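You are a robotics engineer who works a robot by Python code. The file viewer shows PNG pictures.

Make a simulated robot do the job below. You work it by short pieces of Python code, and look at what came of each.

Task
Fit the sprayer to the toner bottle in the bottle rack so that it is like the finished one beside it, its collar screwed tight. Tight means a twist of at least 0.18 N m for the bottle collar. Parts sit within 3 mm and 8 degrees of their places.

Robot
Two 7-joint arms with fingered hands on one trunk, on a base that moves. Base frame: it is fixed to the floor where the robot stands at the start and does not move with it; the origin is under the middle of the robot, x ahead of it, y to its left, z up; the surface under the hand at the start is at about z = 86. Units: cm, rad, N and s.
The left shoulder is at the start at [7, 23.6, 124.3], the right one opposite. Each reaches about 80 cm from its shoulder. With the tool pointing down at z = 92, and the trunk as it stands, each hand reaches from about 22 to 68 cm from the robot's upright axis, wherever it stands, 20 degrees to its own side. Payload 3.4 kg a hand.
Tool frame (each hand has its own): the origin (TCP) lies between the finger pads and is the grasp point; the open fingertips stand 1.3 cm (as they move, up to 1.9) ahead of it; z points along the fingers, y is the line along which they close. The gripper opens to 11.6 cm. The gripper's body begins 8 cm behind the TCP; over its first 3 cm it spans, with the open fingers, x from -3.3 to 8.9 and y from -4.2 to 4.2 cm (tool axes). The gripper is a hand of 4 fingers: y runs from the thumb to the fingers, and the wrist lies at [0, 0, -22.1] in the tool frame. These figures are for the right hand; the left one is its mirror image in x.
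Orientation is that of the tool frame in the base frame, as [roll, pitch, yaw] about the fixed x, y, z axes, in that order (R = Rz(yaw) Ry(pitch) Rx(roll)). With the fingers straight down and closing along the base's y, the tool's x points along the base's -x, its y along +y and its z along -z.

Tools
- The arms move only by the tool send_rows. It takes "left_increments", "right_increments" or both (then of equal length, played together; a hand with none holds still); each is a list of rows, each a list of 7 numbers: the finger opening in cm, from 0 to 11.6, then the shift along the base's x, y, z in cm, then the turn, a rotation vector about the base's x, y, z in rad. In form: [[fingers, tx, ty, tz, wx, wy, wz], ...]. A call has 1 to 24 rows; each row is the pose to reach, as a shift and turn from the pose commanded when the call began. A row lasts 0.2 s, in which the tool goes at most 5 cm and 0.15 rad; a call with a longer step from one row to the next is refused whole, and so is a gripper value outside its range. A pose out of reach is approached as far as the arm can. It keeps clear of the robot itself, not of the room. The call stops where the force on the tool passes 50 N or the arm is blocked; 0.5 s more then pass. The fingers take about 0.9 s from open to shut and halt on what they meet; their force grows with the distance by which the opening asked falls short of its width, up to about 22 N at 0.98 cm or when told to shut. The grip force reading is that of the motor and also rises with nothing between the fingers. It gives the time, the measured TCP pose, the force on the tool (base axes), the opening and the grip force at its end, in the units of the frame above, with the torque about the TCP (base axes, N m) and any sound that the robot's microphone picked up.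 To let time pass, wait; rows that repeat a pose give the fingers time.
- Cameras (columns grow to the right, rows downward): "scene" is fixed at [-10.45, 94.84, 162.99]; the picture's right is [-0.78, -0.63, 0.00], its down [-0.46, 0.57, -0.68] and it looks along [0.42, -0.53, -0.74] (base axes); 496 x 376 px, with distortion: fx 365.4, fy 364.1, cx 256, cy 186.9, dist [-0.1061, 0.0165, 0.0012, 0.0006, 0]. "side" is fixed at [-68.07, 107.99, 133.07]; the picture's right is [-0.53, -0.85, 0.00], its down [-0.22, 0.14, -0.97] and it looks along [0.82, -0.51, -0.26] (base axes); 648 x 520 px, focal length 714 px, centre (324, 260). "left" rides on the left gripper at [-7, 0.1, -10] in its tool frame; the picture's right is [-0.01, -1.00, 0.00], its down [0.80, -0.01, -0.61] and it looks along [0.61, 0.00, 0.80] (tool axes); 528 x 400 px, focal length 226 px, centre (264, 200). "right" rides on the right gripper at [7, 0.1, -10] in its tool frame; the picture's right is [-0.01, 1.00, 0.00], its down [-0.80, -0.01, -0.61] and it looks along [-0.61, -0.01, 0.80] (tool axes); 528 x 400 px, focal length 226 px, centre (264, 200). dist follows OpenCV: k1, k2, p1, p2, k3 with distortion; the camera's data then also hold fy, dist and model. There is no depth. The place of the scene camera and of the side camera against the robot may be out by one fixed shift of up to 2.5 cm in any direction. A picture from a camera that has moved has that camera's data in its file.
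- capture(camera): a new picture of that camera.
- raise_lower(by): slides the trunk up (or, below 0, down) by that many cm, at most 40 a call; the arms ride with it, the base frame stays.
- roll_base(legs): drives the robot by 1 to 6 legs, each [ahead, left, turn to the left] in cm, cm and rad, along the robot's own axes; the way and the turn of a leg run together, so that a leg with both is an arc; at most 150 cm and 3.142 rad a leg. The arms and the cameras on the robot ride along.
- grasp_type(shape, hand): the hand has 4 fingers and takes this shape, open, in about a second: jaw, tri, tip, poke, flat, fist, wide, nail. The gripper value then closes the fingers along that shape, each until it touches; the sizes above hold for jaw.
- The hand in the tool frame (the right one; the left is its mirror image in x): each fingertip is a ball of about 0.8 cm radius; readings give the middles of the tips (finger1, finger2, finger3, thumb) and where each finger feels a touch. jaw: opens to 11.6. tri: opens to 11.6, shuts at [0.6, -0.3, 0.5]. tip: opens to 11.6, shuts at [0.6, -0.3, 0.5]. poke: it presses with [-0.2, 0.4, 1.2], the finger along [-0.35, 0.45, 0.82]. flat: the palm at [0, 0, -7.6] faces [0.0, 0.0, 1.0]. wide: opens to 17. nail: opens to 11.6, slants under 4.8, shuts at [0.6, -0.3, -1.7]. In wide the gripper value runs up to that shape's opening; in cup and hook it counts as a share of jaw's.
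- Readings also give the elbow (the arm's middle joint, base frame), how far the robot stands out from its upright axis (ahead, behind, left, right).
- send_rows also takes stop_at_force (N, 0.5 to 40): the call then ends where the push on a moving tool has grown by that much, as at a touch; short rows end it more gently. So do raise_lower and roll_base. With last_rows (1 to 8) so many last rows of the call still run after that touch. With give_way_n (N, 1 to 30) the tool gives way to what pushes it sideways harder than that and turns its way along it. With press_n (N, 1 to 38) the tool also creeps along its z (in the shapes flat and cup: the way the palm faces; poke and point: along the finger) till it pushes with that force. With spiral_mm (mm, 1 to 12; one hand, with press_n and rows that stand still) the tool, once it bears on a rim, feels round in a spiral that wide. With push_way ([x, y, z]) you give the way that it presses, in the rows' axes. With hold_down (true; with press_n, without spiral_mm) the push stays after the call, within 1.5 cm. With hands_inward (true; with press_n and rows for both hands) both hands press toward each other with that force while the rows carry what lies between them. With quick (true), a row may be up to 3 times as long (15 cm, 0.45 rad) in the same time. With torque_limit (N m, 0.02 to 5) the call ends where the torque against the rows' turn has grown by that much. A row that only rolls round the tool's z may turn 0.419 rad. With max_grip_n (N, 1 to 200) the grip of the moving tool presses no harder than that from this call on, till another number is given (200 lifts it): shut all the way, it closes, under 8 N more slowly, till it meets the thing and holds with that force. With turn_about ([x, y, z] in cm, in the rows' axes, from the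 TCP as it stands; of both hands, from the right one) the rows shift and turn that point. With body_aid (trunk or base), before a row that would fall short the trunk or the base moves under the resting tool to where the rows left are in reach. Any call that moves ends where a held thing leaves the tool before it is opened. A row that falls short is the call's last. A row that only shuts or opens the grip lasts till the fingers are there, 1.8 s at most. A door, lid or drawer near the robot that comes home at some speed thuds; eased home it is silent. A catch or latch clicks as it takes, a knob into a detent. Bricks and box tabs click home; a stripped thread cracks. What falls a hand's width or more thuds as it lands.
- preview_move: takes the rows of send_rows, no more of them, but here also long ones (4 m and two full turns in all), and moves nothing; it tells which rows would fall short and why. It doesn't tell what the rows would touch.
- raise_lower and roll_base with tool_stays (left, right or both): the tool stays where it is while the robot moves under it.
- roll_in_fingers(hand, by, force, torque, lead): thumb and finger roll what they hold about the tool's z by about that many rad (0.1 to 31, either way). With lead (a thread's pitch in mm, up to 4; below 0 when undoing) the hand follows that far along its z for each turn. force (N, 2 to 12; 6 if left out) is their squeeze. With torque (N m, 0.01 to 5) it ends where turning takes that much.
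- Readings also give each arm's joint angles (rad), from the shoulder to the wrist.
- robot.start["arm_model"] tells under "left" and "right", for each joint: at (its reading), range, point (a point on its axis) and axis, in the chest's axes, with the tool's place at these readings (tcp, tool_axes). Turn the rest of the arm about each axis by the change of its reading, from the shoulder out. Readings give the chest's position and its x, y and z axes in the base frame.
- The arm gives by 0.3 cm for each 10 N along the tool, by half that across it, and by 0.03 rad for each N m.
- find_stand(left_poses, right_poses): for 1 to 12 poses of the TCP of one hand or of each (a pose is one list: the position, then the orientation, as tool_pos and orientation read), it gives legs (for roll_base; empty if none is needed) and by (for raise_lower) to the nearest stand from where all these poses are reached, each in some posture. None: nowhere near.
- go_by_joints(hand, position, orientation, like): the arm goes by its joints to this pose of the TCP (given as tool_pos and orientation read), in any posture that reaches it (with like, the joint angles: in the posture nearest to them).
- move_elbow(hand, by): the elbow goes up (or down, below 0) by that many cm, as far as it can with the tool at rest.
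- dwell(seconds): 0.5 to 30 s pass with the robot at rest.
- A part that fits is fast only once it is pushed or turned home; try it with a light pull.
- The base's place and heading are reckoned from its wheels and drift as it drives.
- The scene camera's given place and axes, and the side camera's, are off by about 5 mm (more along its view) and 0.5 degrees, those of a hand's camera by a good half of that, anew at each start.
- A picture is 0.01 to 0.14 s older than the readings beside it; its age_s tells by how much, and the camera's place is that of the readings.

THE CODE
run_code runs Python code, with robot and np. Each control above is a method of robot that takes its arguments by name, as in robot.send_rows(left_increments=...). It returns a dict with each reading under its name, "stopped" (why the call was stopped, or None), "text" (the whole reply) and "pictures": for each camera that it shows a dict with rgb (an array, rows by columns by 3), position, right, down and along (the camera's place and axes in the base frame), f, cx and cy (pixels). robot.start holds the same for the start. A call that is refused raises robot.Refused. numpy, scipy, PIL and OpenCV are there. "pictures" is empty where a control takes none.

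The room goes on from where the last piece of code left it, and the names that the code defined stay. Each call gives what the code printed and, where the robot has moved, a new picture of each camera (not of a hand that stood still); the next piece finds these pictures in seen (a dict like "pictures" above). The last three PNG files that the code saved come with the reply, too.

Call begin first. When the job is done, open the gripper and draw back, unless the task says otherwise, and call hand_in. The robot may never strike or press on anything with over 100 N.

Request:
begin()

```text
The code runs in /workdir/runs/start0.
clock: 0.0
left_tool_pos: [25.58, 39.16, 123.05]
left_orientation: [-3.141, -0.004, 3.141]
left_wrist_force: [-0.1, 0.3, -0.3]
left_wrist_torque: [-0.02, 0.01, 0.01]
left_opening: 11.58
left_finger_force: 0.0
left_shape: jaw
left_fingertips: [[-1.86, 6.62, 0.56], [1.89, 6.6, 0.54], [1.91, -6.66, 0.5], [-1.96, -6.62, 0.52]]
left_joint angles: [0.963, 2.042, -0.339, 2.185, -0.93, 1.923, -1.141]
left_elbow: [-0.82, 48.35, 133.08]
right_tool_pos: [49.07, 3.85, 117.76]
right_orientation: [-3.139, 0.0, -3.14]
right_wrist_force: [-0.2, -0.9, 0.0]
right_wrist_torque: [0.03, 0.02, -0.02]
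right_opening: 11.6
right_finger_force: 0.1
right_shape: jaw
right_fingertips: [[1.88, 6.65, 0.48], [-2.01, 6.73, 0.48], [-1.9, -6.58, 0.45], [1.83, -6.59, 0.47]]
right_joint angles: [1.637, -0.045, -1.103, 1.089, 1.405, -2.012, -0.457]
right_elbow: [34.05, -19.72, 127.37]
trunk travel left (down, up): [-75.0, 19.0]
robot x, y, heading: [0.09, -0.07, -0.004]
stands out: [53.8, 26.3, 56.0, 29.5]
chest position: [0.28, 0.17, 124.35]
chest axes: [[1.0, 0.0, -0.002], [0.0, 1.0, -0.0017], [0.002, 0.0017, 1.0]]
at 0 s; pictures: scene, right, left, side
```

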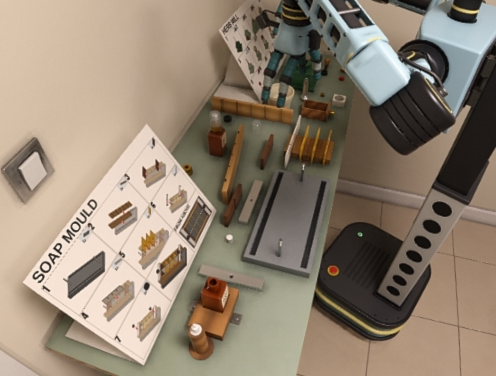

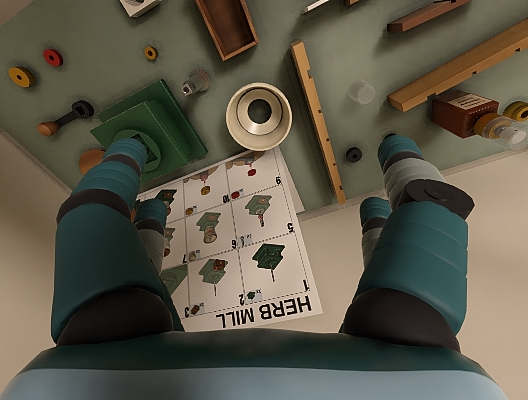

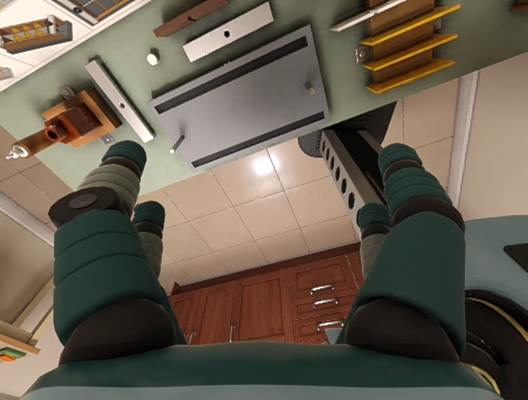

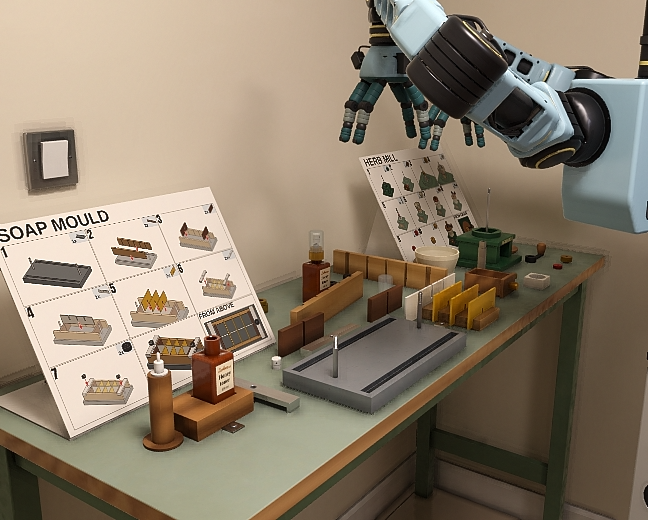

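```python
import numpy as np, cv2
from PIL import Image
P = robot.start["pictures"]
for k,v in P.items():
    print(k, {a:(b if a!='rgb' else b.shape) for a,b in v.items()})
def crop(pic, box, s, name):
    im = Image.fromarray(pic['rgb']).crop(box)
    im = im.resize((int(im.width*s), int(im.height*s)), Image.LANCZOS)
    im.save(name)
crop(P['side'], (120,200,420,470), 4, 'a.png')
crop(P['scene'], (150,90,350,376), 4, 'b.png')
crop(P['right'], (300,0,528,200), 5, 'c.png')
print(robot.start.keys())
print(robot.start['arm_model'])
```

```text
scene {'position': array([-10.45,  94.84, 162.99]), 'right': array([-0.7801, -0.6256,  0.    ]), 'down': array([-0.4605,  0.5743, -0.6768]), 'along': array([ 0.4235, -0.528 , -0.7361]), 'f': 365.4, 'cx': 256.0, 'cy': 186.9, 'fy': 364.1, 'dist': array([-0.1061,  0.0165,  0.0012,  0.0006,  0.    ]), 'model': 'radial', 'age_s': 0.115, 'rgb': (376, 496, 3)}
right {'position': array([ 42.18,   3.85, 127.7 ]), 'right': array([ 0.0112,  1.    , -0.0014]), 'down': array([ 0.7956, -0.008 ,  0.6057]), 'along': array([ 0.6057, -0.0079, -0.7957]), 'f': 225.5, 'cx': 264.0, 'cy': 200.0, 'age_s': 0.111, 'rgb': (400, 528, 3)}
left {'position': array([ 32.74,  39.05, 132.96]), 'right': array([ 8.9e-03, -1.0e+00,  9.0e-04]), 'down': array([-0.7941, -0.0065,  0.6077]), 'along': array([-0.6077, -0.0062, -0.7941]), 'f': 225.5, 'cx': 264.0, 'cy': 200.0, 'age_s': 0.094, 'rgb': (400, 528, 3)}
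side {'position': array([-68.07, 107.99, 133.07]), 'right': array([-0.5278, -0.8494,  0.    ]), 'down': array([-0.2202,  0.1368, -0.9658]), 'along': array([ 0.8203, -0.5098, -0.2592]), 'f': 714.3, 'cx': 324.0, 'cy': 260.0, 'age_s': 0.105, 'rgb': (520, 648, 3)}
dict_keys(['stopped', 'text', 'clock', 'left_tool_pos', 'left_orientation', 'left_wrist_force', 'left_wrist_torque', 'left_opening', 'left_finger_force', 'left_shape', 'left_fingertips', 'left_joint angles', 'left_elbow', 'right_tool_pos', 'right_orientation', 'right_wrist_force', 'right_wrist_torque', 'right_opening', 'right_finger_force', 'right_shape', 'right_fingertips', 'right_joint angles', 'right_elbow', 'trunk travel left (down, up)', 'robot x, y, heading', 'stands out', 'chest position', 'chest axes', 'pictures', 'arm_model'])
{'left': {'at': [0.96307, 2.04186, -0.33807, 2.18602, -0.93096, 1.92265, -1.14092], 'range': [[-1.15192, 2.96706], [-0.40143, 2.56563], [-2.56563, 2.56563], [0.03491, 2.51327], [-2.86234, 2.86234], [-2.00713, 2.00713], [-3.00197, 3.00197]], 'point': [[6.75, 16.71, 0.05], [6.75, 23.4, 0.06], [3.69, 30.71, 2.19], [-1.21, 48.19, 8.91], [7.48, 46.72, 13.89], [25.07, 38.63, 21.03], [25.09, 38.64, 15.53]], 'axis': [[0.0, -1.0, -0.0017], [0.5694, -0.0014, 0.8221], [0.3731, -0.8907, -0.2599], [0.5023, 0.4294, -0.7506], [-0.8524, 0.392, -0.3462], [0.4167, 0.9091, 0.0034], [-0.0029, -0.0024, 1.0]], 'slides': [False, False, False, False, False, False, False], 'tcp': [25.14, 38.68, -1.11], 'tool_axes': [[-1.0, 0.0, -0.0029], [0.0, 1.0, 0.0024], [0.0029, 0.0024, -1.0]]}, 'right': {'at': [1.63782, -0.04503, -1.10235, 1.08961, 1.40534, -2.01202, -0.45745], 'range': [[-1.15192, 2.96706], [-0.40143, 2.56563], [-2.56563, 2.56563], [0.03491, 2.51327], [-2.86234, 2.86234], [-2.00713, 2.00713], [-3.00197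, 3.00197]], 'point': [[6.75, -17.13, -0.01], [6.75, -23.82, -0.02], [14.93, -23.45, 0.55], [33.81, -20.03, 3.15], [40.3, -13.23, 6.91], [48.52, 3.49, 15.78], [48.54, 3.5, 10.28]], 'axis': [[0.0, -1.0, -0.0017], [0.0689, 0.0017, -0.9976], [0.9966, 0.0449, 0.0689], [-0.0412, -0.4525, 0.8908], [0.3982, 0.8103, 0.43], [0.8971, -0.4418, 0.0019], [0.0031, 0.0022, -1.0]], 'slides': [False, False, False, False, False, False, False], 'tcp': [48.59, 3.54, -6.36], 'tool_axes': [[-1.0, 0.0002, -0.0031], [0.0002, 1.0, 0.0022], [0.0031, 0.0022, -1.0]]}}
at 0 s; pictures: a.png, b.png, c.png
```

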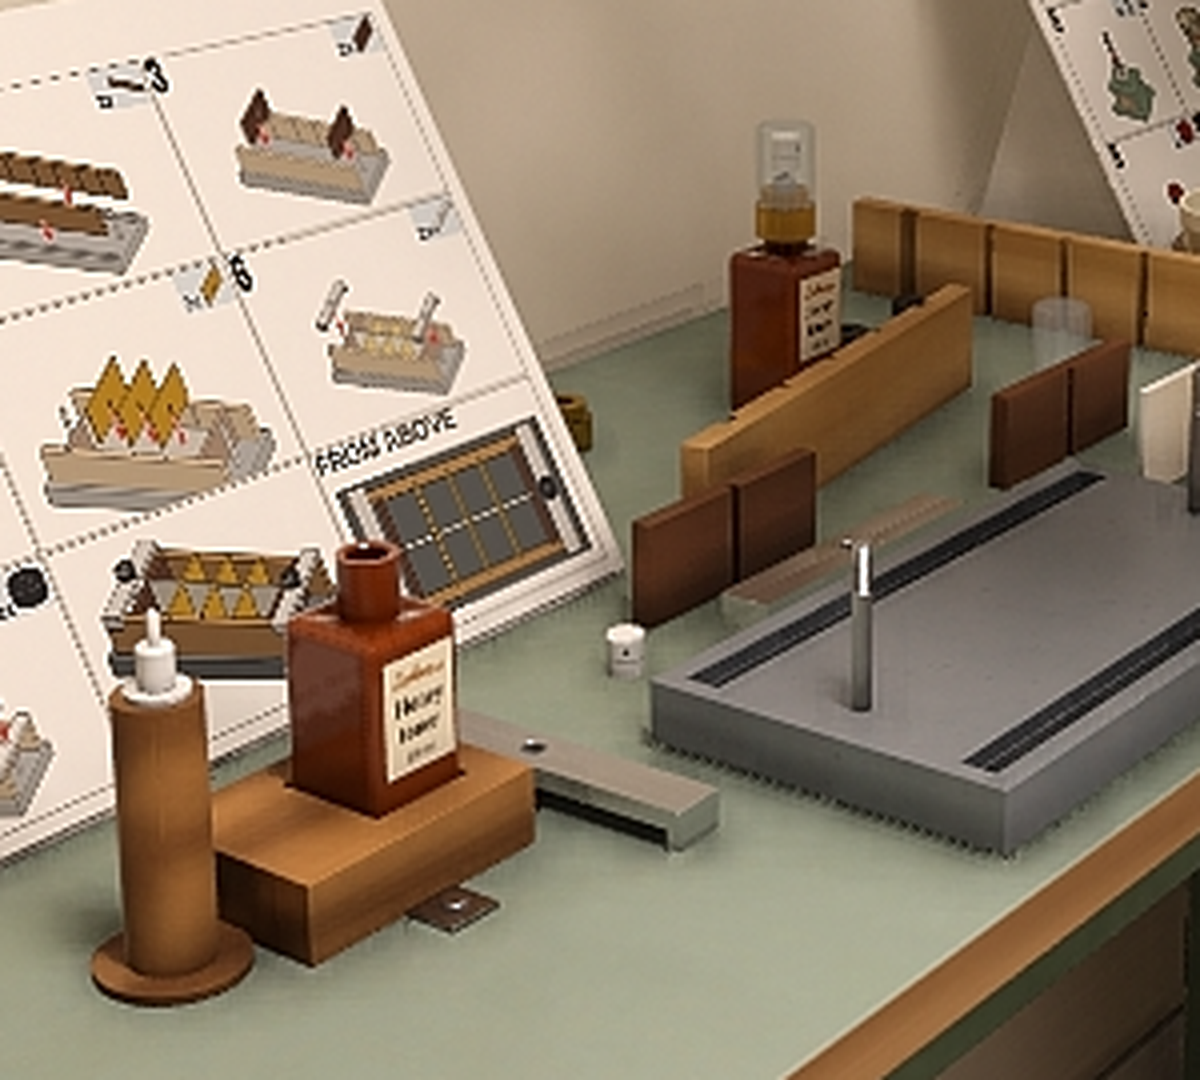

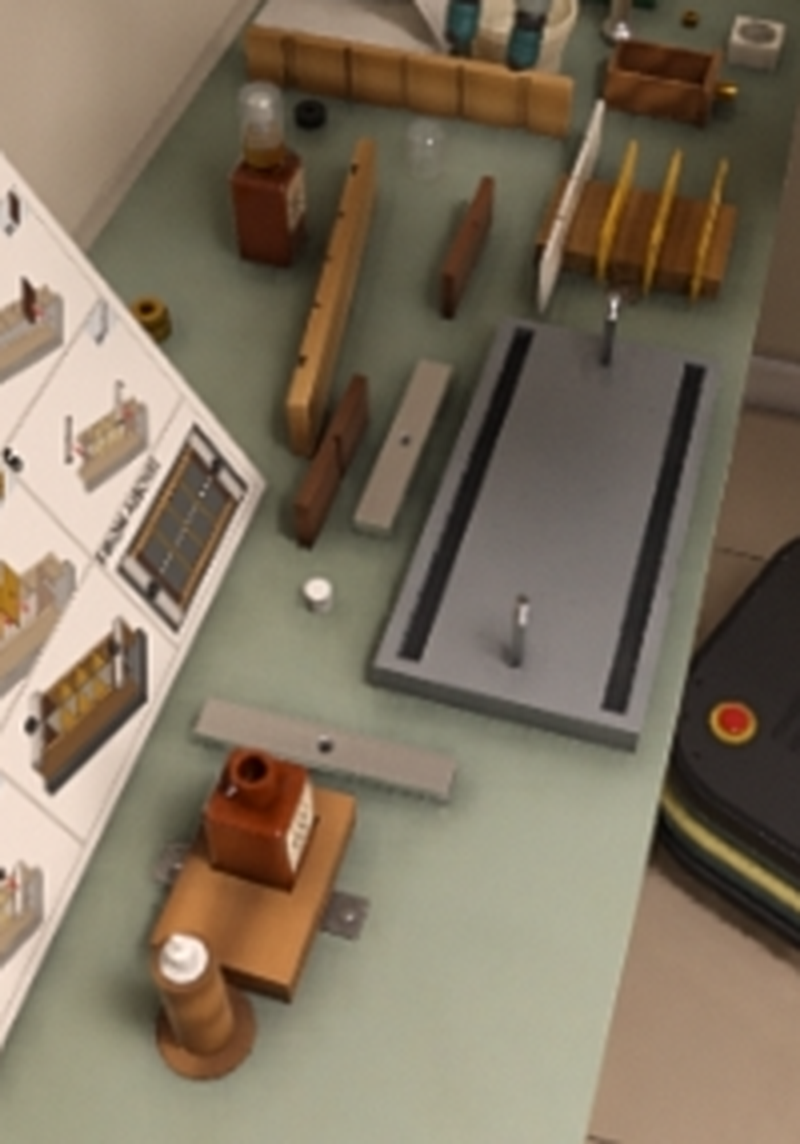

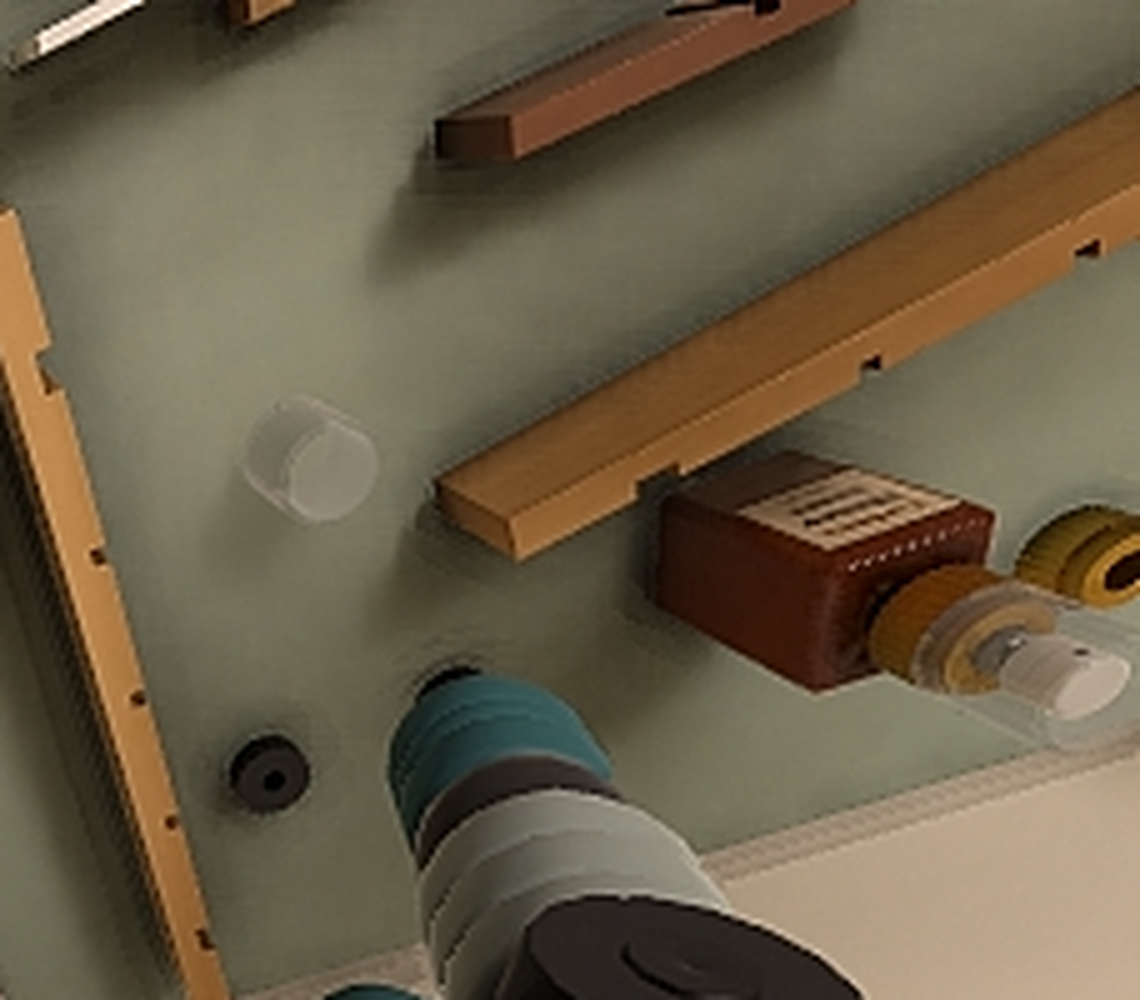

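```python
from scipy.spatial.transform import Rotation as Rot
np.set_printoptions(precision=3, suppress=True, linewidth=150)
def ray(pic,u,v):
    f=pic['f']; fy=pic.get('fy',f)
    if 'dist' in pic:
        K=np.array([[f,0,pic['cx']],[0,fy,pic['cy']],[0,0,1.]])
        x,y=cv2.undistortPoints(np.array([[[u,v]]],float),K,np.array(pic['dist'])).ravel()
    else:
        x=(u-pic['cx'])/f; y=(v-pic['cy'])/fy
    d=np.array(pic['right'])*x+np.array(pic['down'])*y+np.array(pic['along'])
    return np.array(pic['position'],float), d/np.linalg.norm(d)
def onz(pic,u,v,z):
    o,d=ray(pic,u,v); return o+d*(z-o[2])/d[2]
def proj(pic,p):
    q=np.array(p,float)-pic['position']
    x=q@pic['right']/(q@pic['along']); y=q@pic['down']/(q@pic['along'])
    if 'dist' in pic:
        k1,k2,p1,p2,k3=pic['dist']; r2=x*x+y*y
        s=1+k1*r2+k2*r2*r2+k3*r2**3
        x,y=x*s+2*p1*x*y+p2*(r2+2*x*x), y*s+p1*(r2+2*y*y)+2*p2*x*y
    return np.array([pic['cx']+pic['f']*x, pic['cy']+pic.get('fy',pic['f'])*y])
def tri(obs):
    A=np.zeros((3,3)); b=np.zeros(3); R=[]
    for pic,u,v in obs:
        o,d=ray(pic,u,v); M=np.eye(3)-np.outer(d,d); A+=M; b+=M@o; R.append((o,M))
    p=np.linalg.solve(A,b)
    return p,[round(float(np.linalg.norm(M@(p-o))),2) for o,M in R]
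S,C,L,Rr=P['side'],P['scene'],P['left'],P['right']
def sd(x,y): return (S,120+x/4,200+y/4)
def sc(x,y): return (C,150+x/4,90+y/4)
def rt(x,y): return (Rr,300+x/5,y/5)
print('bottle mouth',tri([sd(369,550),sc(254,768),(L,50,130)]))
print('pump tip',tri([sd(153,612),sc(181,942),(L,8,157)]))
print('head top',tri([sd(625,632),sc(317,588),(L,151,59)]))
print('cap top',tri([sd(1062,305),sc(425,130),rt(333,470)]))
print('collar top',tri([sd(562,400),sc(148,305),rt(1125,572)]))
print('fin top',tri([sd(785,125),sc(260,92),rt(1105,690)]))
for n,(u,v) in dict(e1=(300,376),e2=(350,95)).items():
    print(n,onz(C,u,v,86))
print('sheet corners', tri([(C,148,124),(S,210,187)]), tri([(C,216,211),(S,276,343)]), tri([(C,144,365),(S,70,438)]))
```

```text
bottle mouth (array([18.601, 72.853, 97.141]), [0.53, 0.63, 0.88])
pump tip (array([14.507, 81.753, 98.236]), [0.4, 0.47, 0.58])
head top (array([27.853, 58.008, 87.537]), [0.44, 0.33, 0.53])
cap top (array([50.054, 19.437, 89.796]), [0.38, 0.44, 0.45])
collar top (array([53.841, 47.41 , 88.474]), [0.24, 0.33, 0.46])
fin top (array([ 52.854,  34.895, 101.055]), [0.22, 0.4, 0.36])
e1 [-4.786 73.907 86.   ]
e2 [ 35.792 -19.863  86.   ]
sheet corners (array([ 49.686,  58.779, 112.665]), [0.1, 0.1]) (array([36.531, 53.198, 86.246]), [0.23, 0.23]) (array([20.54 , 91.989, 86.619]), [0.14, 0.14])
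at 0 s; pictures: none, as the robot has not moved
```

```python
def show(r, keys=None):
    for k,v in r.items():
        if k in ('pictures','text','arm_model'): continue
        if keys is None or any(s in k for s in keys): print(k,':',v)
r=robot.roll_base(legs=[[0,0,0.412],[0,38,0]])
print(r['text'])
```

```text
clock: 4.5
left_tool_pos: [-8.57, 81.39, 122.95]
left_orientation: [-3.137, -0.001, -2.717]
left_wrist_force: [0.3, 0.4, 0.4]
left_wrist_torque: [0.0, 0.03, 0.03]
left_opening: 11.58
left_finger_force: 0.1
left_shape: jaw
left_fingertips: [[-1.86, 6.62, 0.56], [1.89, 6.6, 0.54], [1.91, -6.66, 0.5], [-1.96, -6.62, 0.52]]
left_joint angles: [0.963, 2.042, -0.339, 2.183, -0.93, 1.923, -1.141]
left_elbow: [-36.58, 78.87, 132.86]
right_tool_pos: [27.19, 58.9, 117.76]
right_orientation: [-3.137, -0.001, -2.717]
right_wrist_force: [0.4, 0.3, 0.3]
right_wrist_torque: [0.01, -0.02, 0.0]
right_opening: 11.6
right_finger_force: 0.1
right_shape: jaw
right_fingertips: [[1.88, 6.65, 0.48], [-2.01, 6.73, 0.48], [-1.9, -6.58, 0.45], [1.83, -6.59, 0.47]]
right_joint angles: [1.639, -0.047, -1.103, 1.084, 1.405, -2.012, -0.459]
right_elbow: [23.46, 31.2, 127.56]
trunk travel left (down, up): [-75.0, 19.0]
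robot x, y, heading: [-15.67, 35.13, 0.426]
stands out: [53.8, 26.3, 56.1, 29.4]
chest position: [-15.67, 35.53, 124.29]
chest axes: [[0.9116, 0.411, -0.0019], [-0.411, 0.9116, -0.0026], [0.0007, 0.0032, 1.0]]
at 4 s; pictures: scene, right, left, side
```

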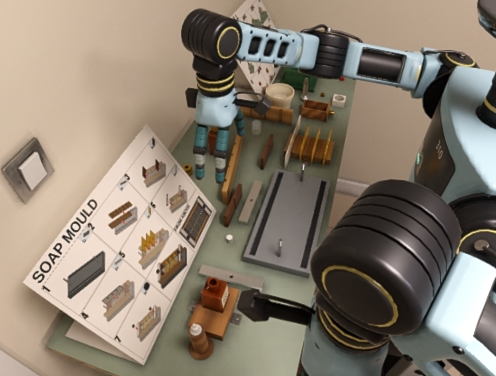

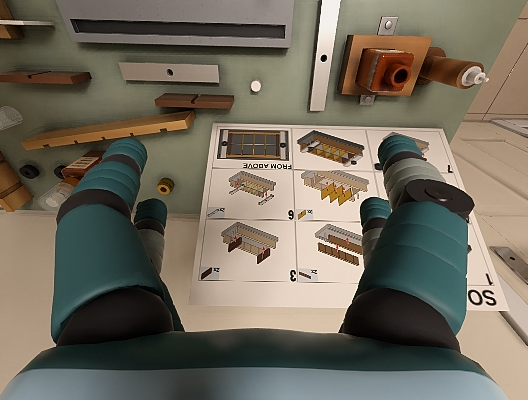

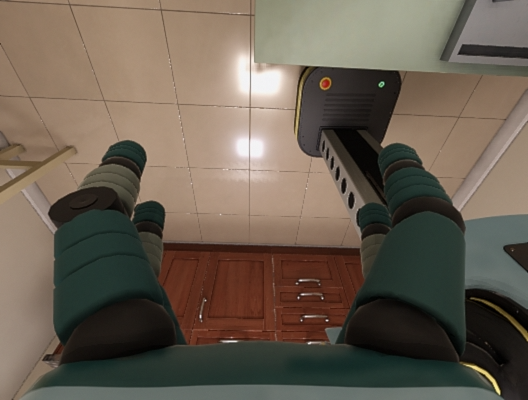

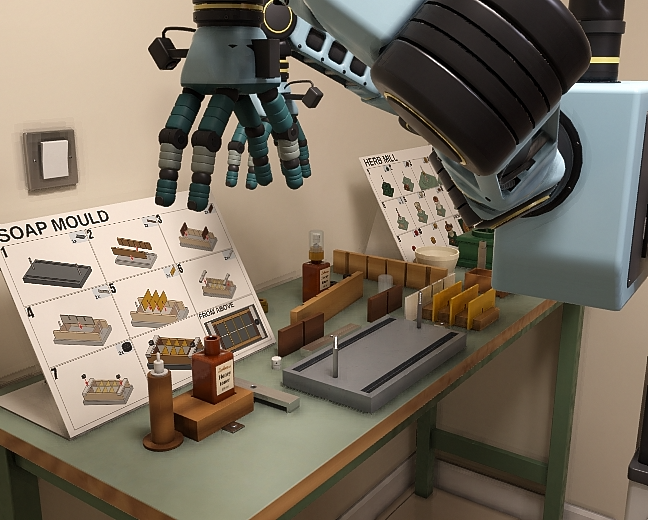

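```python
r=robot.roll_base(legs=[[8,0,0]])
last=r
TH=0.42
U=np.array([np.cos(TH),np.sin(TH),0]); V=np.array([-np.sin(TH),np.cos(TH),0]); Z=np.array([0,0,1.])
def W(u,v,z): return U*u+V*v+Z*z
def T(p): return np.array([p@U,p@V,p[2]])
def pose(h,r=None):
    r=r or last
    return np.array(r[h+'_tool_pos']), Rot.from_euler('xyz',r[h+'_orientation'])
def Rdown(yaw):  # tool x points along table direction yaw (0=+U)
    x=np.cos(yaw)*U+np.sin(yaw)*V; z=-Z; y=np.cross(z,x)
    return Rot.from_matrix(np.c_[x,y,z])
grip={'left':11.6,'right':11.6}
def mkrows(h,p,R=None,g=None,step=3.0,rstep=0.12,n=None):
    p0,R0=pose(h)
    g=grip[h] if g is None else g
    d=np.array(p)-p0
    w=(R*R0.inv()).as_rotvec() if R is not None else np.zeros(3)
    n=n or int(max(1,np.ceil(np.linalg.norm(d)/step),np.ceil(np.linalg.norm(w)/rstep)))
    return [[g,*(d*(i+1)/n),*(w*(i+1)/n)] for i in range(n)]
def brief(r,h):
    p,R=pose(h,r)
    M=R.as_matrix()
    print(h,'t',r['clock'],'uvz',T(p),'x',T(M[:,0]),'z',T(M[:,2]),'F',T(np.array(r[h+'_wrist_force'])),'Tq',T(np.array(r[h+'_wrist_torque'])),'open',r[h+'_opening'],'gf',r[h+'_finger_force'],'stopped',r['stopped'])
def send(h,rows,**kw):
    global last
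    rows=[[float(x) for x in row] for row in rows]
    r=robot.send_rows(**{h+'_increments':rows},**kw); last=r; grip[h]=rows[-1][0]
    brief(r,h); return r
def move(h,p,R=None,g=None,step=3.0,rstep=0.12,**kw):
    for it in range(4):
        rows=mkrows(h,p,R,g,step,rstep)
        r=send(h,rows[:24],**kw)
        if len(rows)<=24 or r['stopped']: break
    return r
def prev(h,p,R=None):
    rows=[[float(x) for x in row] for row in mkrows(h,p,R,step=5,rstep=0.2)][:24]
    print(robot.preview_move(**{h+'_increments':rows})['text'])
def cap(c):
    return robot.capture(camera=c)['pictures'][c]
brief(r,'left');brief(r,'right'); print(r['robot x, y, heading'])
for n,p in dict(bottle=[18.6,72.85,97.1],pump=[14.5,81.75,98.2],head=[27.85,58,87.5],cap=[50.05,19.4,89.8],collar=[53.8,47.4,88.5],fin=[52.85,34.9,101]).items(): print(n,T(np.array(p)))
prev('right',W(56,11,112),Rdown(np.pi))
```

```text
left t 6.0 uvz [ 33.877  77.699 122.88 ] x [-1.    -0.002  0.006] z [-0.006 -0.005 -1.   ] F [-0.66  -0.253 -0.2  ] Tq [-0.005  0.013 -0.01 ] open 11.58 gf 0.0 stopped None
right t 6.0 uvz [ 57.281  42.507 117.59 ] x [-1.    -0.002  0.005] z [-0.005 -0.001 -1.   ] F [-0.396 -0.152  0.3  ] Tq [-0.027  0.012  0.   ] open 11.6 gf 0.0 stopped None
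[-8.18, 38.8, 0.427]
bottle [46.689 58.934 97.1  ]
pump [46.574 68.732 98.2  ]
head [49.08  41.603 87.5  ]
cap [53.611 -2.694 89.8  ]
collar [68.452 21.343 88.5  ]
fin [ 62.488  10.317 101.   ]
every row is in reach
right fingertips at the last pose, as now bent (base frame): [[41.9, 37.8, 111.7], [45.4, 39.4, 111.7], [50.8, 27.3, 111.7], [47.3, 25.8, 111.7]]
at 6 s; pictures: scene, right, left, side
```

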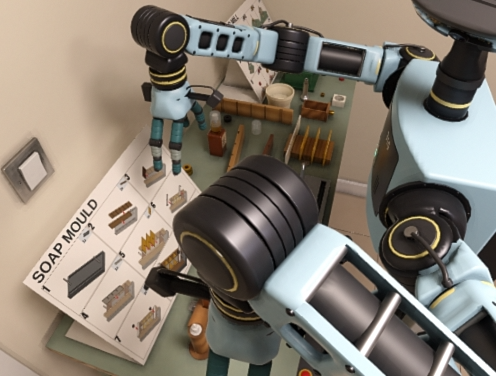

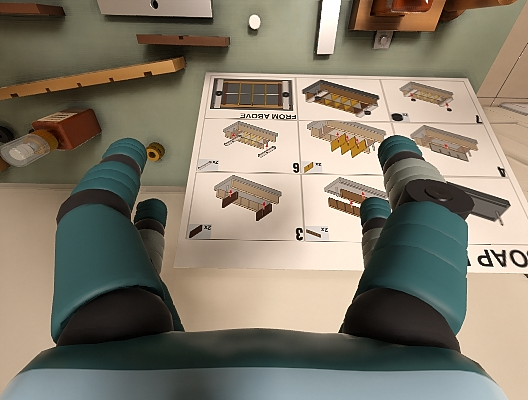

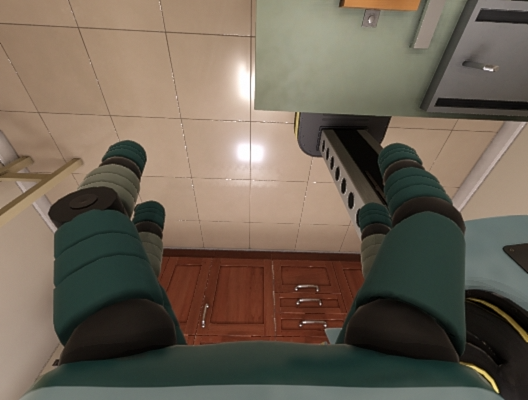

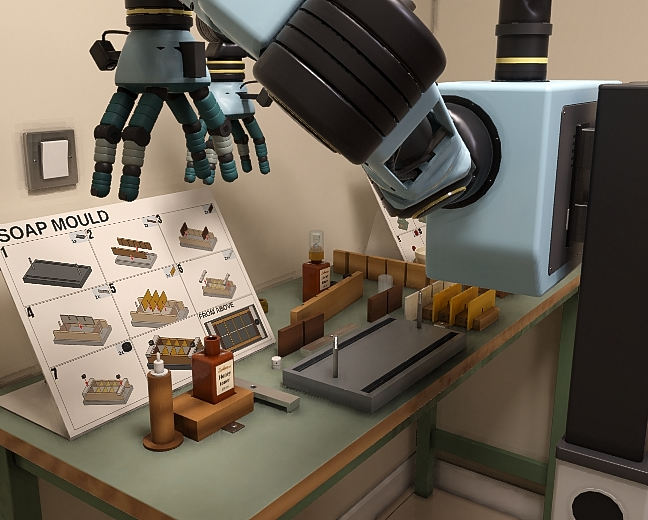

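```python
move('right',W(56,10.3,117.5),Rdown(np.pi))
move('right',W(58,10.3,105),Rdown(np.pi))
f1=cap('right')
crop(f1,(164,60,364,260),5,'a.png')
```

```text
right t 9.6 uvz [ 55.514  10.2   117.71 ] x [-1.    -0.002  0.002] z [-0.002 -0.002 -1.   ] F [ 0.264  0.101 -0.8  ] Tq [-0.003 -0.031 -0.03 ] open 11.6 gf 0.1 stopped None
right t 11.1 uvz [ 57.888  10.268 104.72 ] x [-1.    -0.002 -0.003] z [ 0.003 -0.001 -1.   ] F [-1.127  0.175 -0.3  ] Tq [-0.045 -0.002  0.04 ] open 11.6 gf 0.1 stopped None
at 11 s; pictures: scene, right, side, a.png
```

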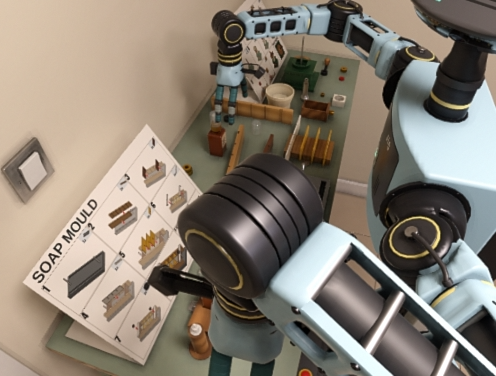

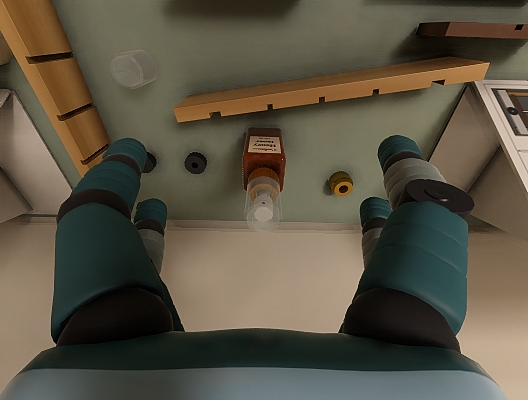

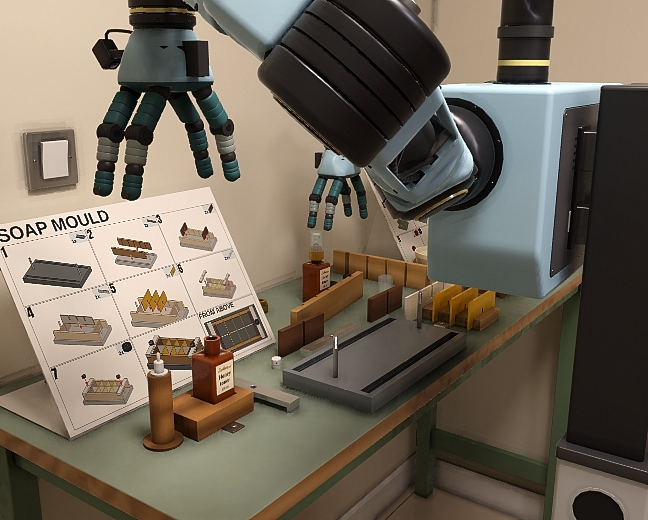

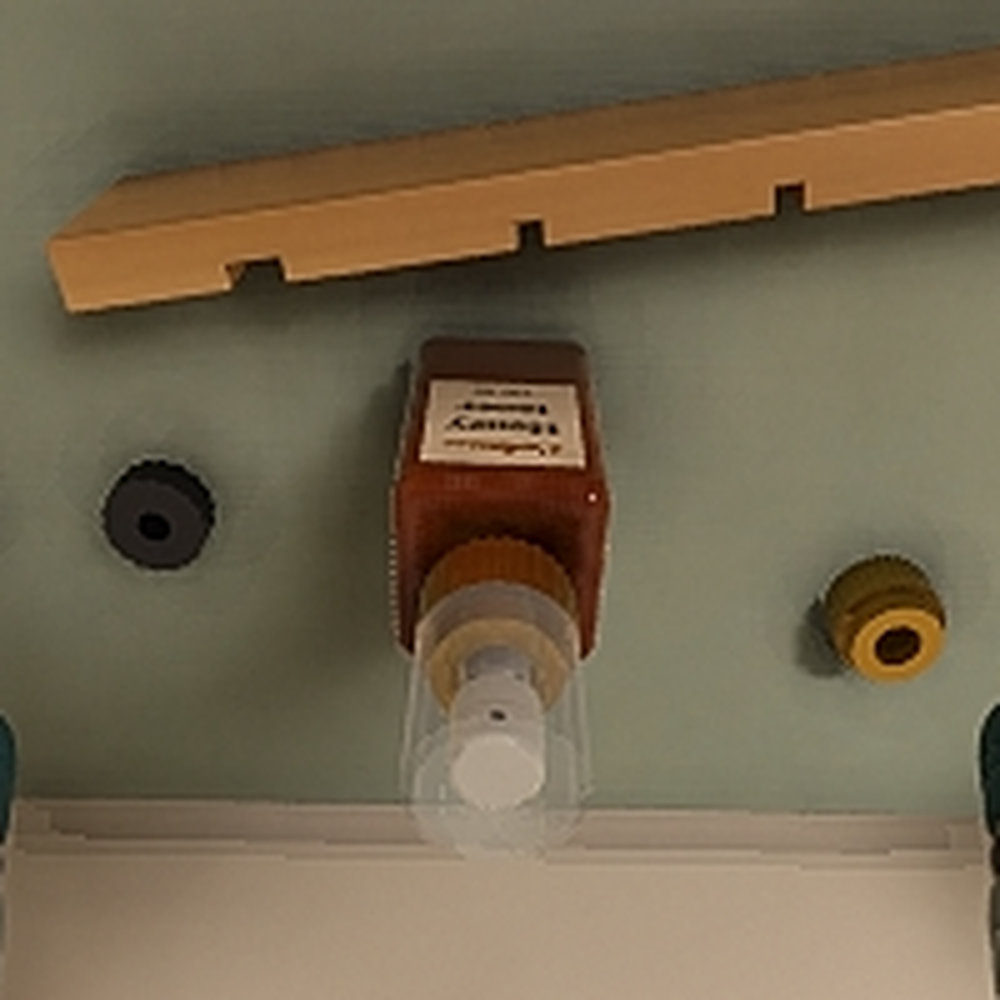

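```python
def Rp(yaw,pitch):
    # pitch>0: fingers swing away from the tool's +x side
    return Rdown(yaw)*Rot.from_rotvec([0,-pitch,0])
Rt=Rp(np.pi,0.65); print(T(Rt.as_matrix()[:,2]))
prev('right',W(58,10.3,105),Rt)
move('right',W(58,10.3,105),Rt)
move('right',W(59.5,10.3,99.5),Rt)
f2=cap('right')
crop(f2,(184,90,344,290),6,'a.png')
```

```text
[ 0.605 -0.    -0.796]
every row is in reach
right fingertips at the last pose, as now bent (base frame): [[45.1, 38.7, 103.8], [47.9, 39.9, 106.1], [53.3, 27.8, 106.0], [50.5, 26.6, 103.7]]
right t 12.9 uvz [ 58.251  10.369 105.36 ] x [-0.792  0.005 -0.61 ] z [ 0.61  -0.003 -0.792] F [ 0.01  -0.223  0.6  ] Tq [-0.02  -0.046  0.02 ] open 11.6 gf 0.0 stopped None
right t 13.9 uvz [59.419 10.165 99.17 ] x [-0.8   -0.006 -0.6  ] z [ 0.6    0.003 -0.8  ] F [ 0.375 -0.386 -0.3  ] Tq [ 0.004  0.009 -0.02 ] open 11.6 gf 0.2 stopped None
at 14 s; pictures: scene, right, side, a.png
```

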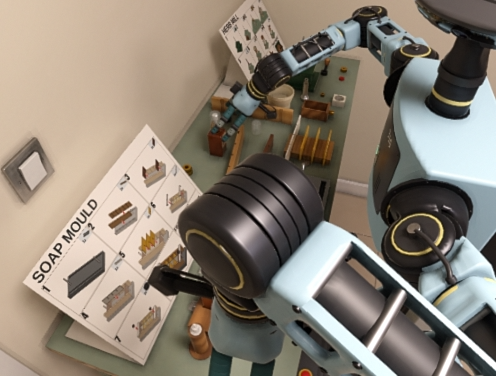

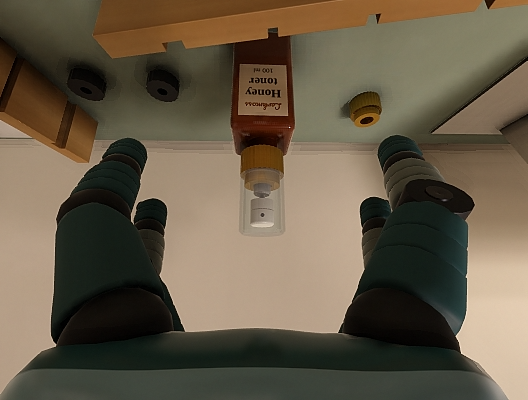

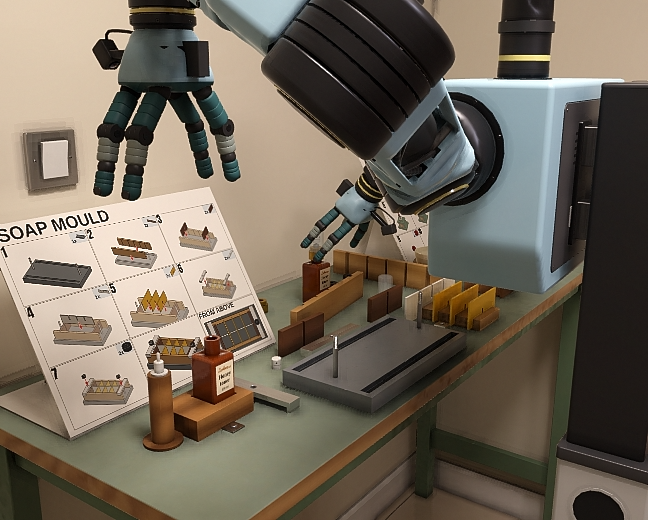

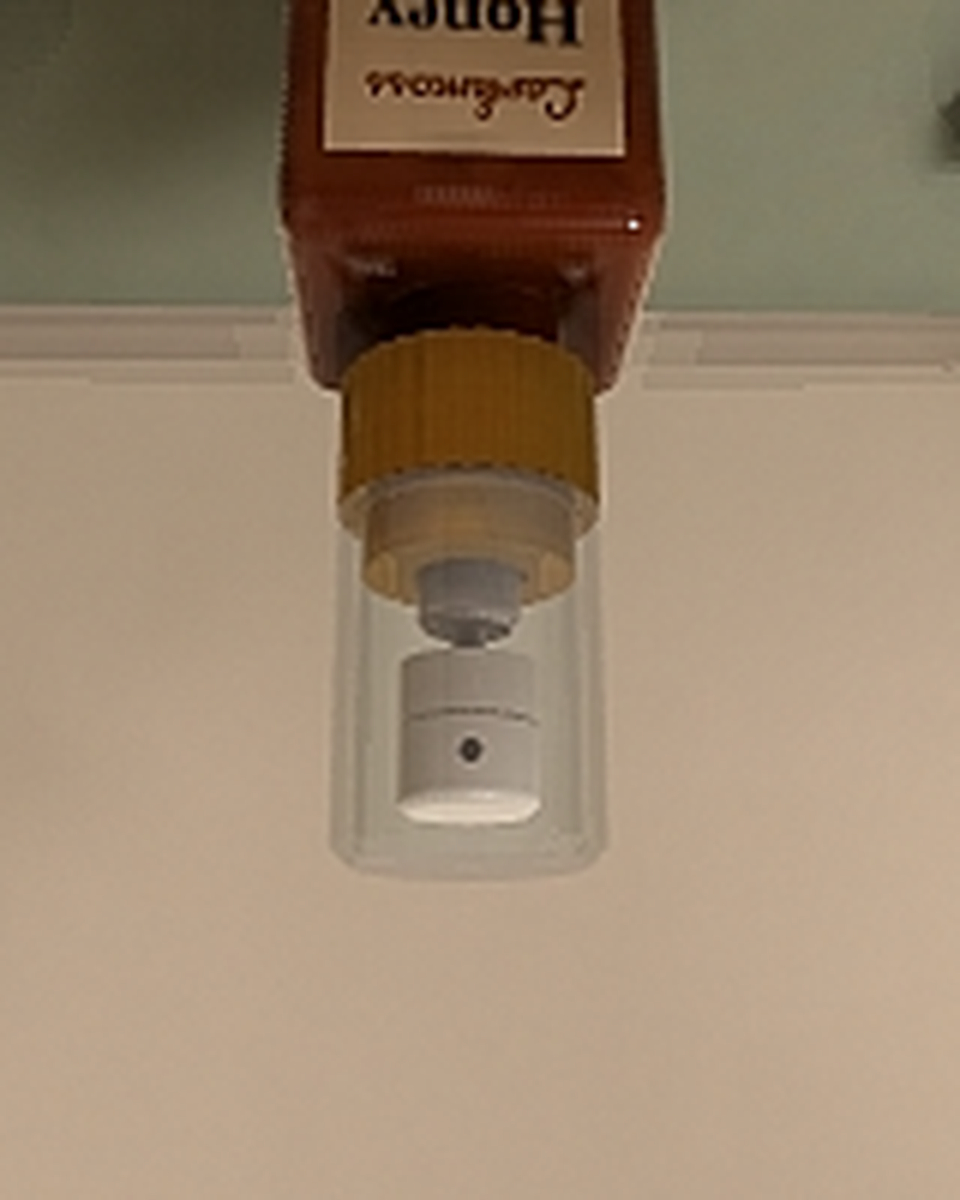

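```python
def c1(x,y): return (f1,164+x/5,60+y/5)
def c2(x,y): return (f2,184+x/6,90+y/6)
for n,o in dict(nozzle=[c1(498,715),c2(470,749)],headtop=[c1(497,770),c2(469,805)],lab1=[c1(420,460),c2(323,151)],lab2=[c1(585,467),c2(624,156)],collar=[c1(898,645),(f2,367,120.5)]).items():
    p,e=tri(o); print(n,T(p),e)
def view(pic,center,half,name,circles=(),pts=(),s=None,flip=False,gain=1.0):
    c=proj(pic,center) if len(center)==3 else np.array(center)
    hx,hy=(half,half) if np.isscalar(half) else half
    x0,y0=int(round(c[0]-hx)),int(round(c[1]-hy))
    s=s or max(1,int(1000/(2*max(hx,hy))))
    im=Image.fromarray(pic['rgb']).crop((x0,y0,x0+2*hx,y0+2*hy)).resize((2*hx*s,2*hy*s),Image.BICUBIC)
    a=np.clip(np.array(im).astype(float)*gain,0,255).astype(np.uint8).copy()
    for cc,rad in circles:
        for t in np.linspace(0,2*np.pi,48,endpoint=False):
            q=(proj(pic,cc+rad*np.array([np.cos(t),np.sin(t),0]))-[x0,y0])*s
            cv2.circle(a,(int(q[0]),int(q[1])),1,(0,255,255),-1)
    for p in pts:
        q=(proj(pic,p)-[x0,y0])*s
        cv2.drawMarker(a,(int(q[0]),int(q[1])),(255,0,255),cv2.MARKER_CROSS,12,1)
    if name: Image.fromarray(a).save(name)
    print(name,'origin',x0,y0,'scale',s)
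    return a
ax,_=tri([c1(497,770),c2(469,805)])
def onaxis(pic,u,v,ax,rad=0):
    # height at which the ray meets the near side of an upright cylinder
    o,d=ray(pic,u,v); h=np.linalg.norm(d[:2]); D=np.linalg.norm(ax[:2]-o[:2])-rad
    return o[2]+d[2]/h*D
def width(pic,u1,u2,v,ax):
    o,d1=ray(pic,u1,v); o,d2=ray(pic,u2,v)
    a=np.arctan2(d1[1],d1[0])-np.arctan2(d2[1],d2[0])
    return 2*np.linalg.norm(ax[:2]-o[:2])*np.sin(abs(a)/2)
for n,(x1,x2,y) in dict(collar=(339,600,500),boss=(362,577,560),pump=(418,521,600),head=(398,541,790),cap=(330,610,830),neck=(362,560,320)).items():
    print(n,'dia',width(f2,184+x1/6,184+x2/6,90+y/6,ax))
for n,(y,rad) in dict(neckbase=(283,1.05),collarbot=(327,1.35),collartop=(465,1.35),bosstop=(530,1.1),pumptop=(615,.52),headbot=(648,.7),headtop=(789,.7),captop=(832,1.35)).items():
    print(n,onaxis(f2,262.3,90+y/6,ax,rad))
print('cam',T(f2['position']))
```

```text
nozzle [62.304  9.93  99.97 ] [0.01, 0.01]
headtop [ 63.089   9.911 100.45 ] [0.01, 0.01]
lab1 [60.804  8.331 93.508] [0.0, 0.0]
lab2 [61.002 11.692 93.446] [0.01, 0.01]
collar [69.129 21.262 88.12 ] [0.02, 0.02]
collar dia 3.1360860125452965
boss dia 2.554893506378532
pump dia 1.2169437270812609
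head dia 1.623223509335707
cap dia 3.140318364547531
neck dia 2.480081285179896
neckbase 94.41703193398985
collarbot 95.1673709031549
collartop 96.8768150846861
bosstop 97.549544671583
pumptop 98.35730346378197
headbot 98.80127225278271
headtop 100.39445436337706
captop 100.95989888394577
cam [ 47.888  10.046 103.04 ]
at 14 s; pictures: none, as the robot has not moved
```

```python
fin_ax=ax.copy()
move('right',W(54,10.3,106),Rt)
move('right',W(52,36,104),Rdown(np.pi))
move('right',W(47,41.6,97),Rdown(np.pi))
h1=cap('right')
view(h1,W(49.3,41.4,87),40,'a.png')
move('right',W(45,41.6,96),Rp(np.pi,0.3))
h2=cap('right')
view(h2,W(49.3,41.4,87),40,'b.png');
```

```text
right t 15.0 uvz [ 54.113  10.103 106.11 ] x [-0.794  0.003 -0.608] z [ 0.608 -0.001 -0.794] F [-0.781  0.458  0.1  ] Tq [ 0.007 -0.058  0.   ] open 11.6 gf 0.1 stopped None
right t 17.4 uvz [ 51.771  36.349 104.29 ] x [-1.     0.004  0.002] z [-0.002  0.003 -1.   ] F [-0.02   0.447  0.   ] Tq [-0.001  0.022  0.01 ] open 11.6 gf 0.1 stopped None
right t 19.0 uvz [46.879 41.556 96.66 ] x [-1.    -0.007  0.001] z [-0.001  0.004 -1.   ] F [ 0.437  0.243 -0.3  ] Tq [ 0.005 -0.013 -0.02 ] open 11.6 gf 0.1 stopped None
a.png origin 224 111 scale 12
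right t 20.2 uvz [45.09  41.621 96.19 ] x [-0.955  0.    -0.296] z [ 0.296  0.001 -0.955] F [-0.223 -0.01  -0.1  ] Tq [ 0.016  0.037 -0.02 ] open 11.6 gf 0.0 stopped None
b.png origin 223 100 scale 12
at 20 s; pictures: scene, right, side, a.png, b.png
```

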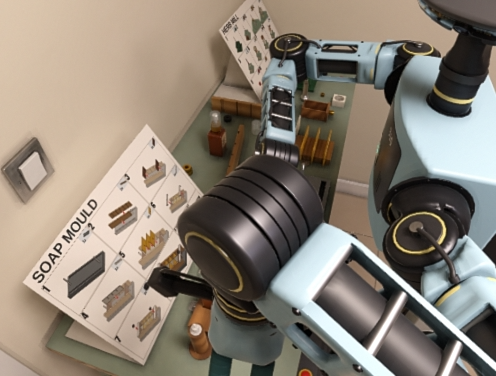

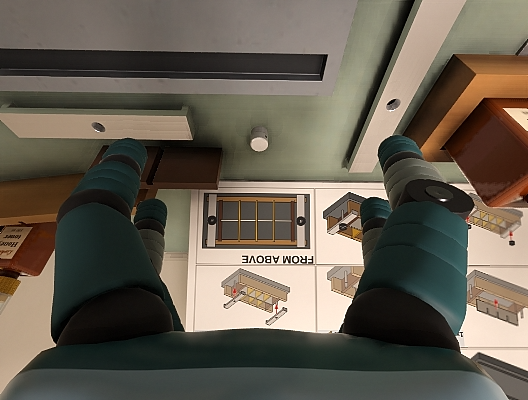

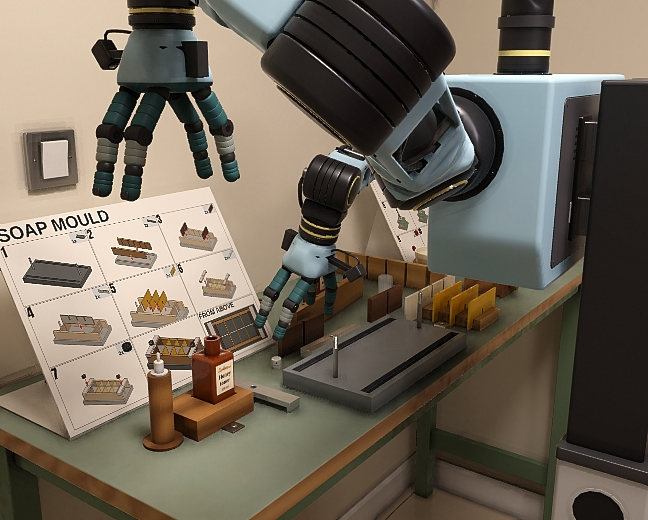

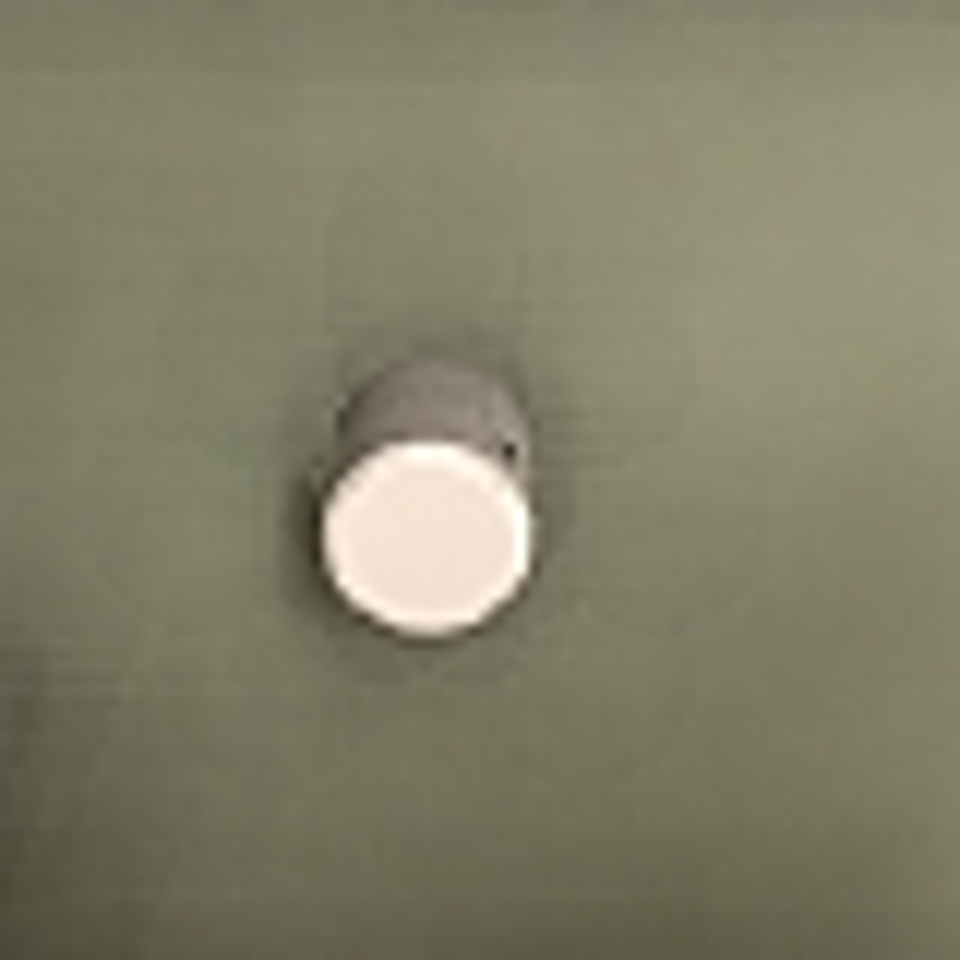

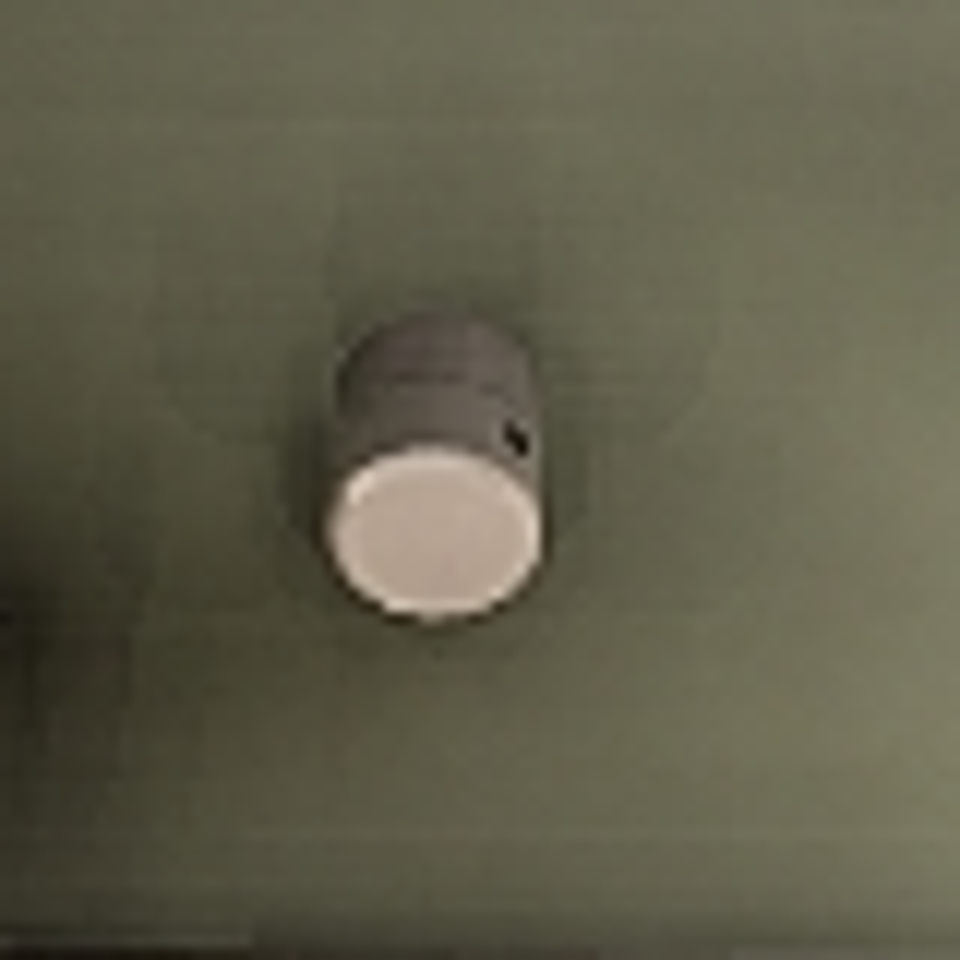

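```python
p,e=tri([(h1,224+427/12,111+537/12),(h2,223+436/12,100+533/12)]); print('head',T(p),e)
move('right',W(45,41.6,104),Rdown(np.pi))
move('right',W(47,58.9,103),Rdown(np.pi))
b1=cap('right')
view(b1,W(46.9,58.7,97),50,'a.png')
view(b1,W(46.8,68.5,97),50,'b.png');
```

```text
head [49.827 41.024 86.992] [0.01, 0.01]
right t 21.8 uvz [ 44.946  41.96  104.16 ] x [-1.     0.    -0.001] z [ 0.001 -0.004 -1.   ] F [ 0.68  -0.194 -0.5  ] Tq [-0.004 -0.009 -0.04 ] open 11.6 gf 0.0 stopped None
right t 24.3 uvz [ 46.998  57.909 102.95 ] x [-1.  0.  0.] z [-0.    -0.002 -1.   ] F [-0.093 -0.944 -0.4  ] Tq [ 0.037 -0.016 -0.02 ] open 11.6 gf 0.0 stopped None
a.png origin 225 91 scale 10
b.png origin 359 89 scale 10
at 24 s; pictures: scene, right, side, a.png, b.png
```

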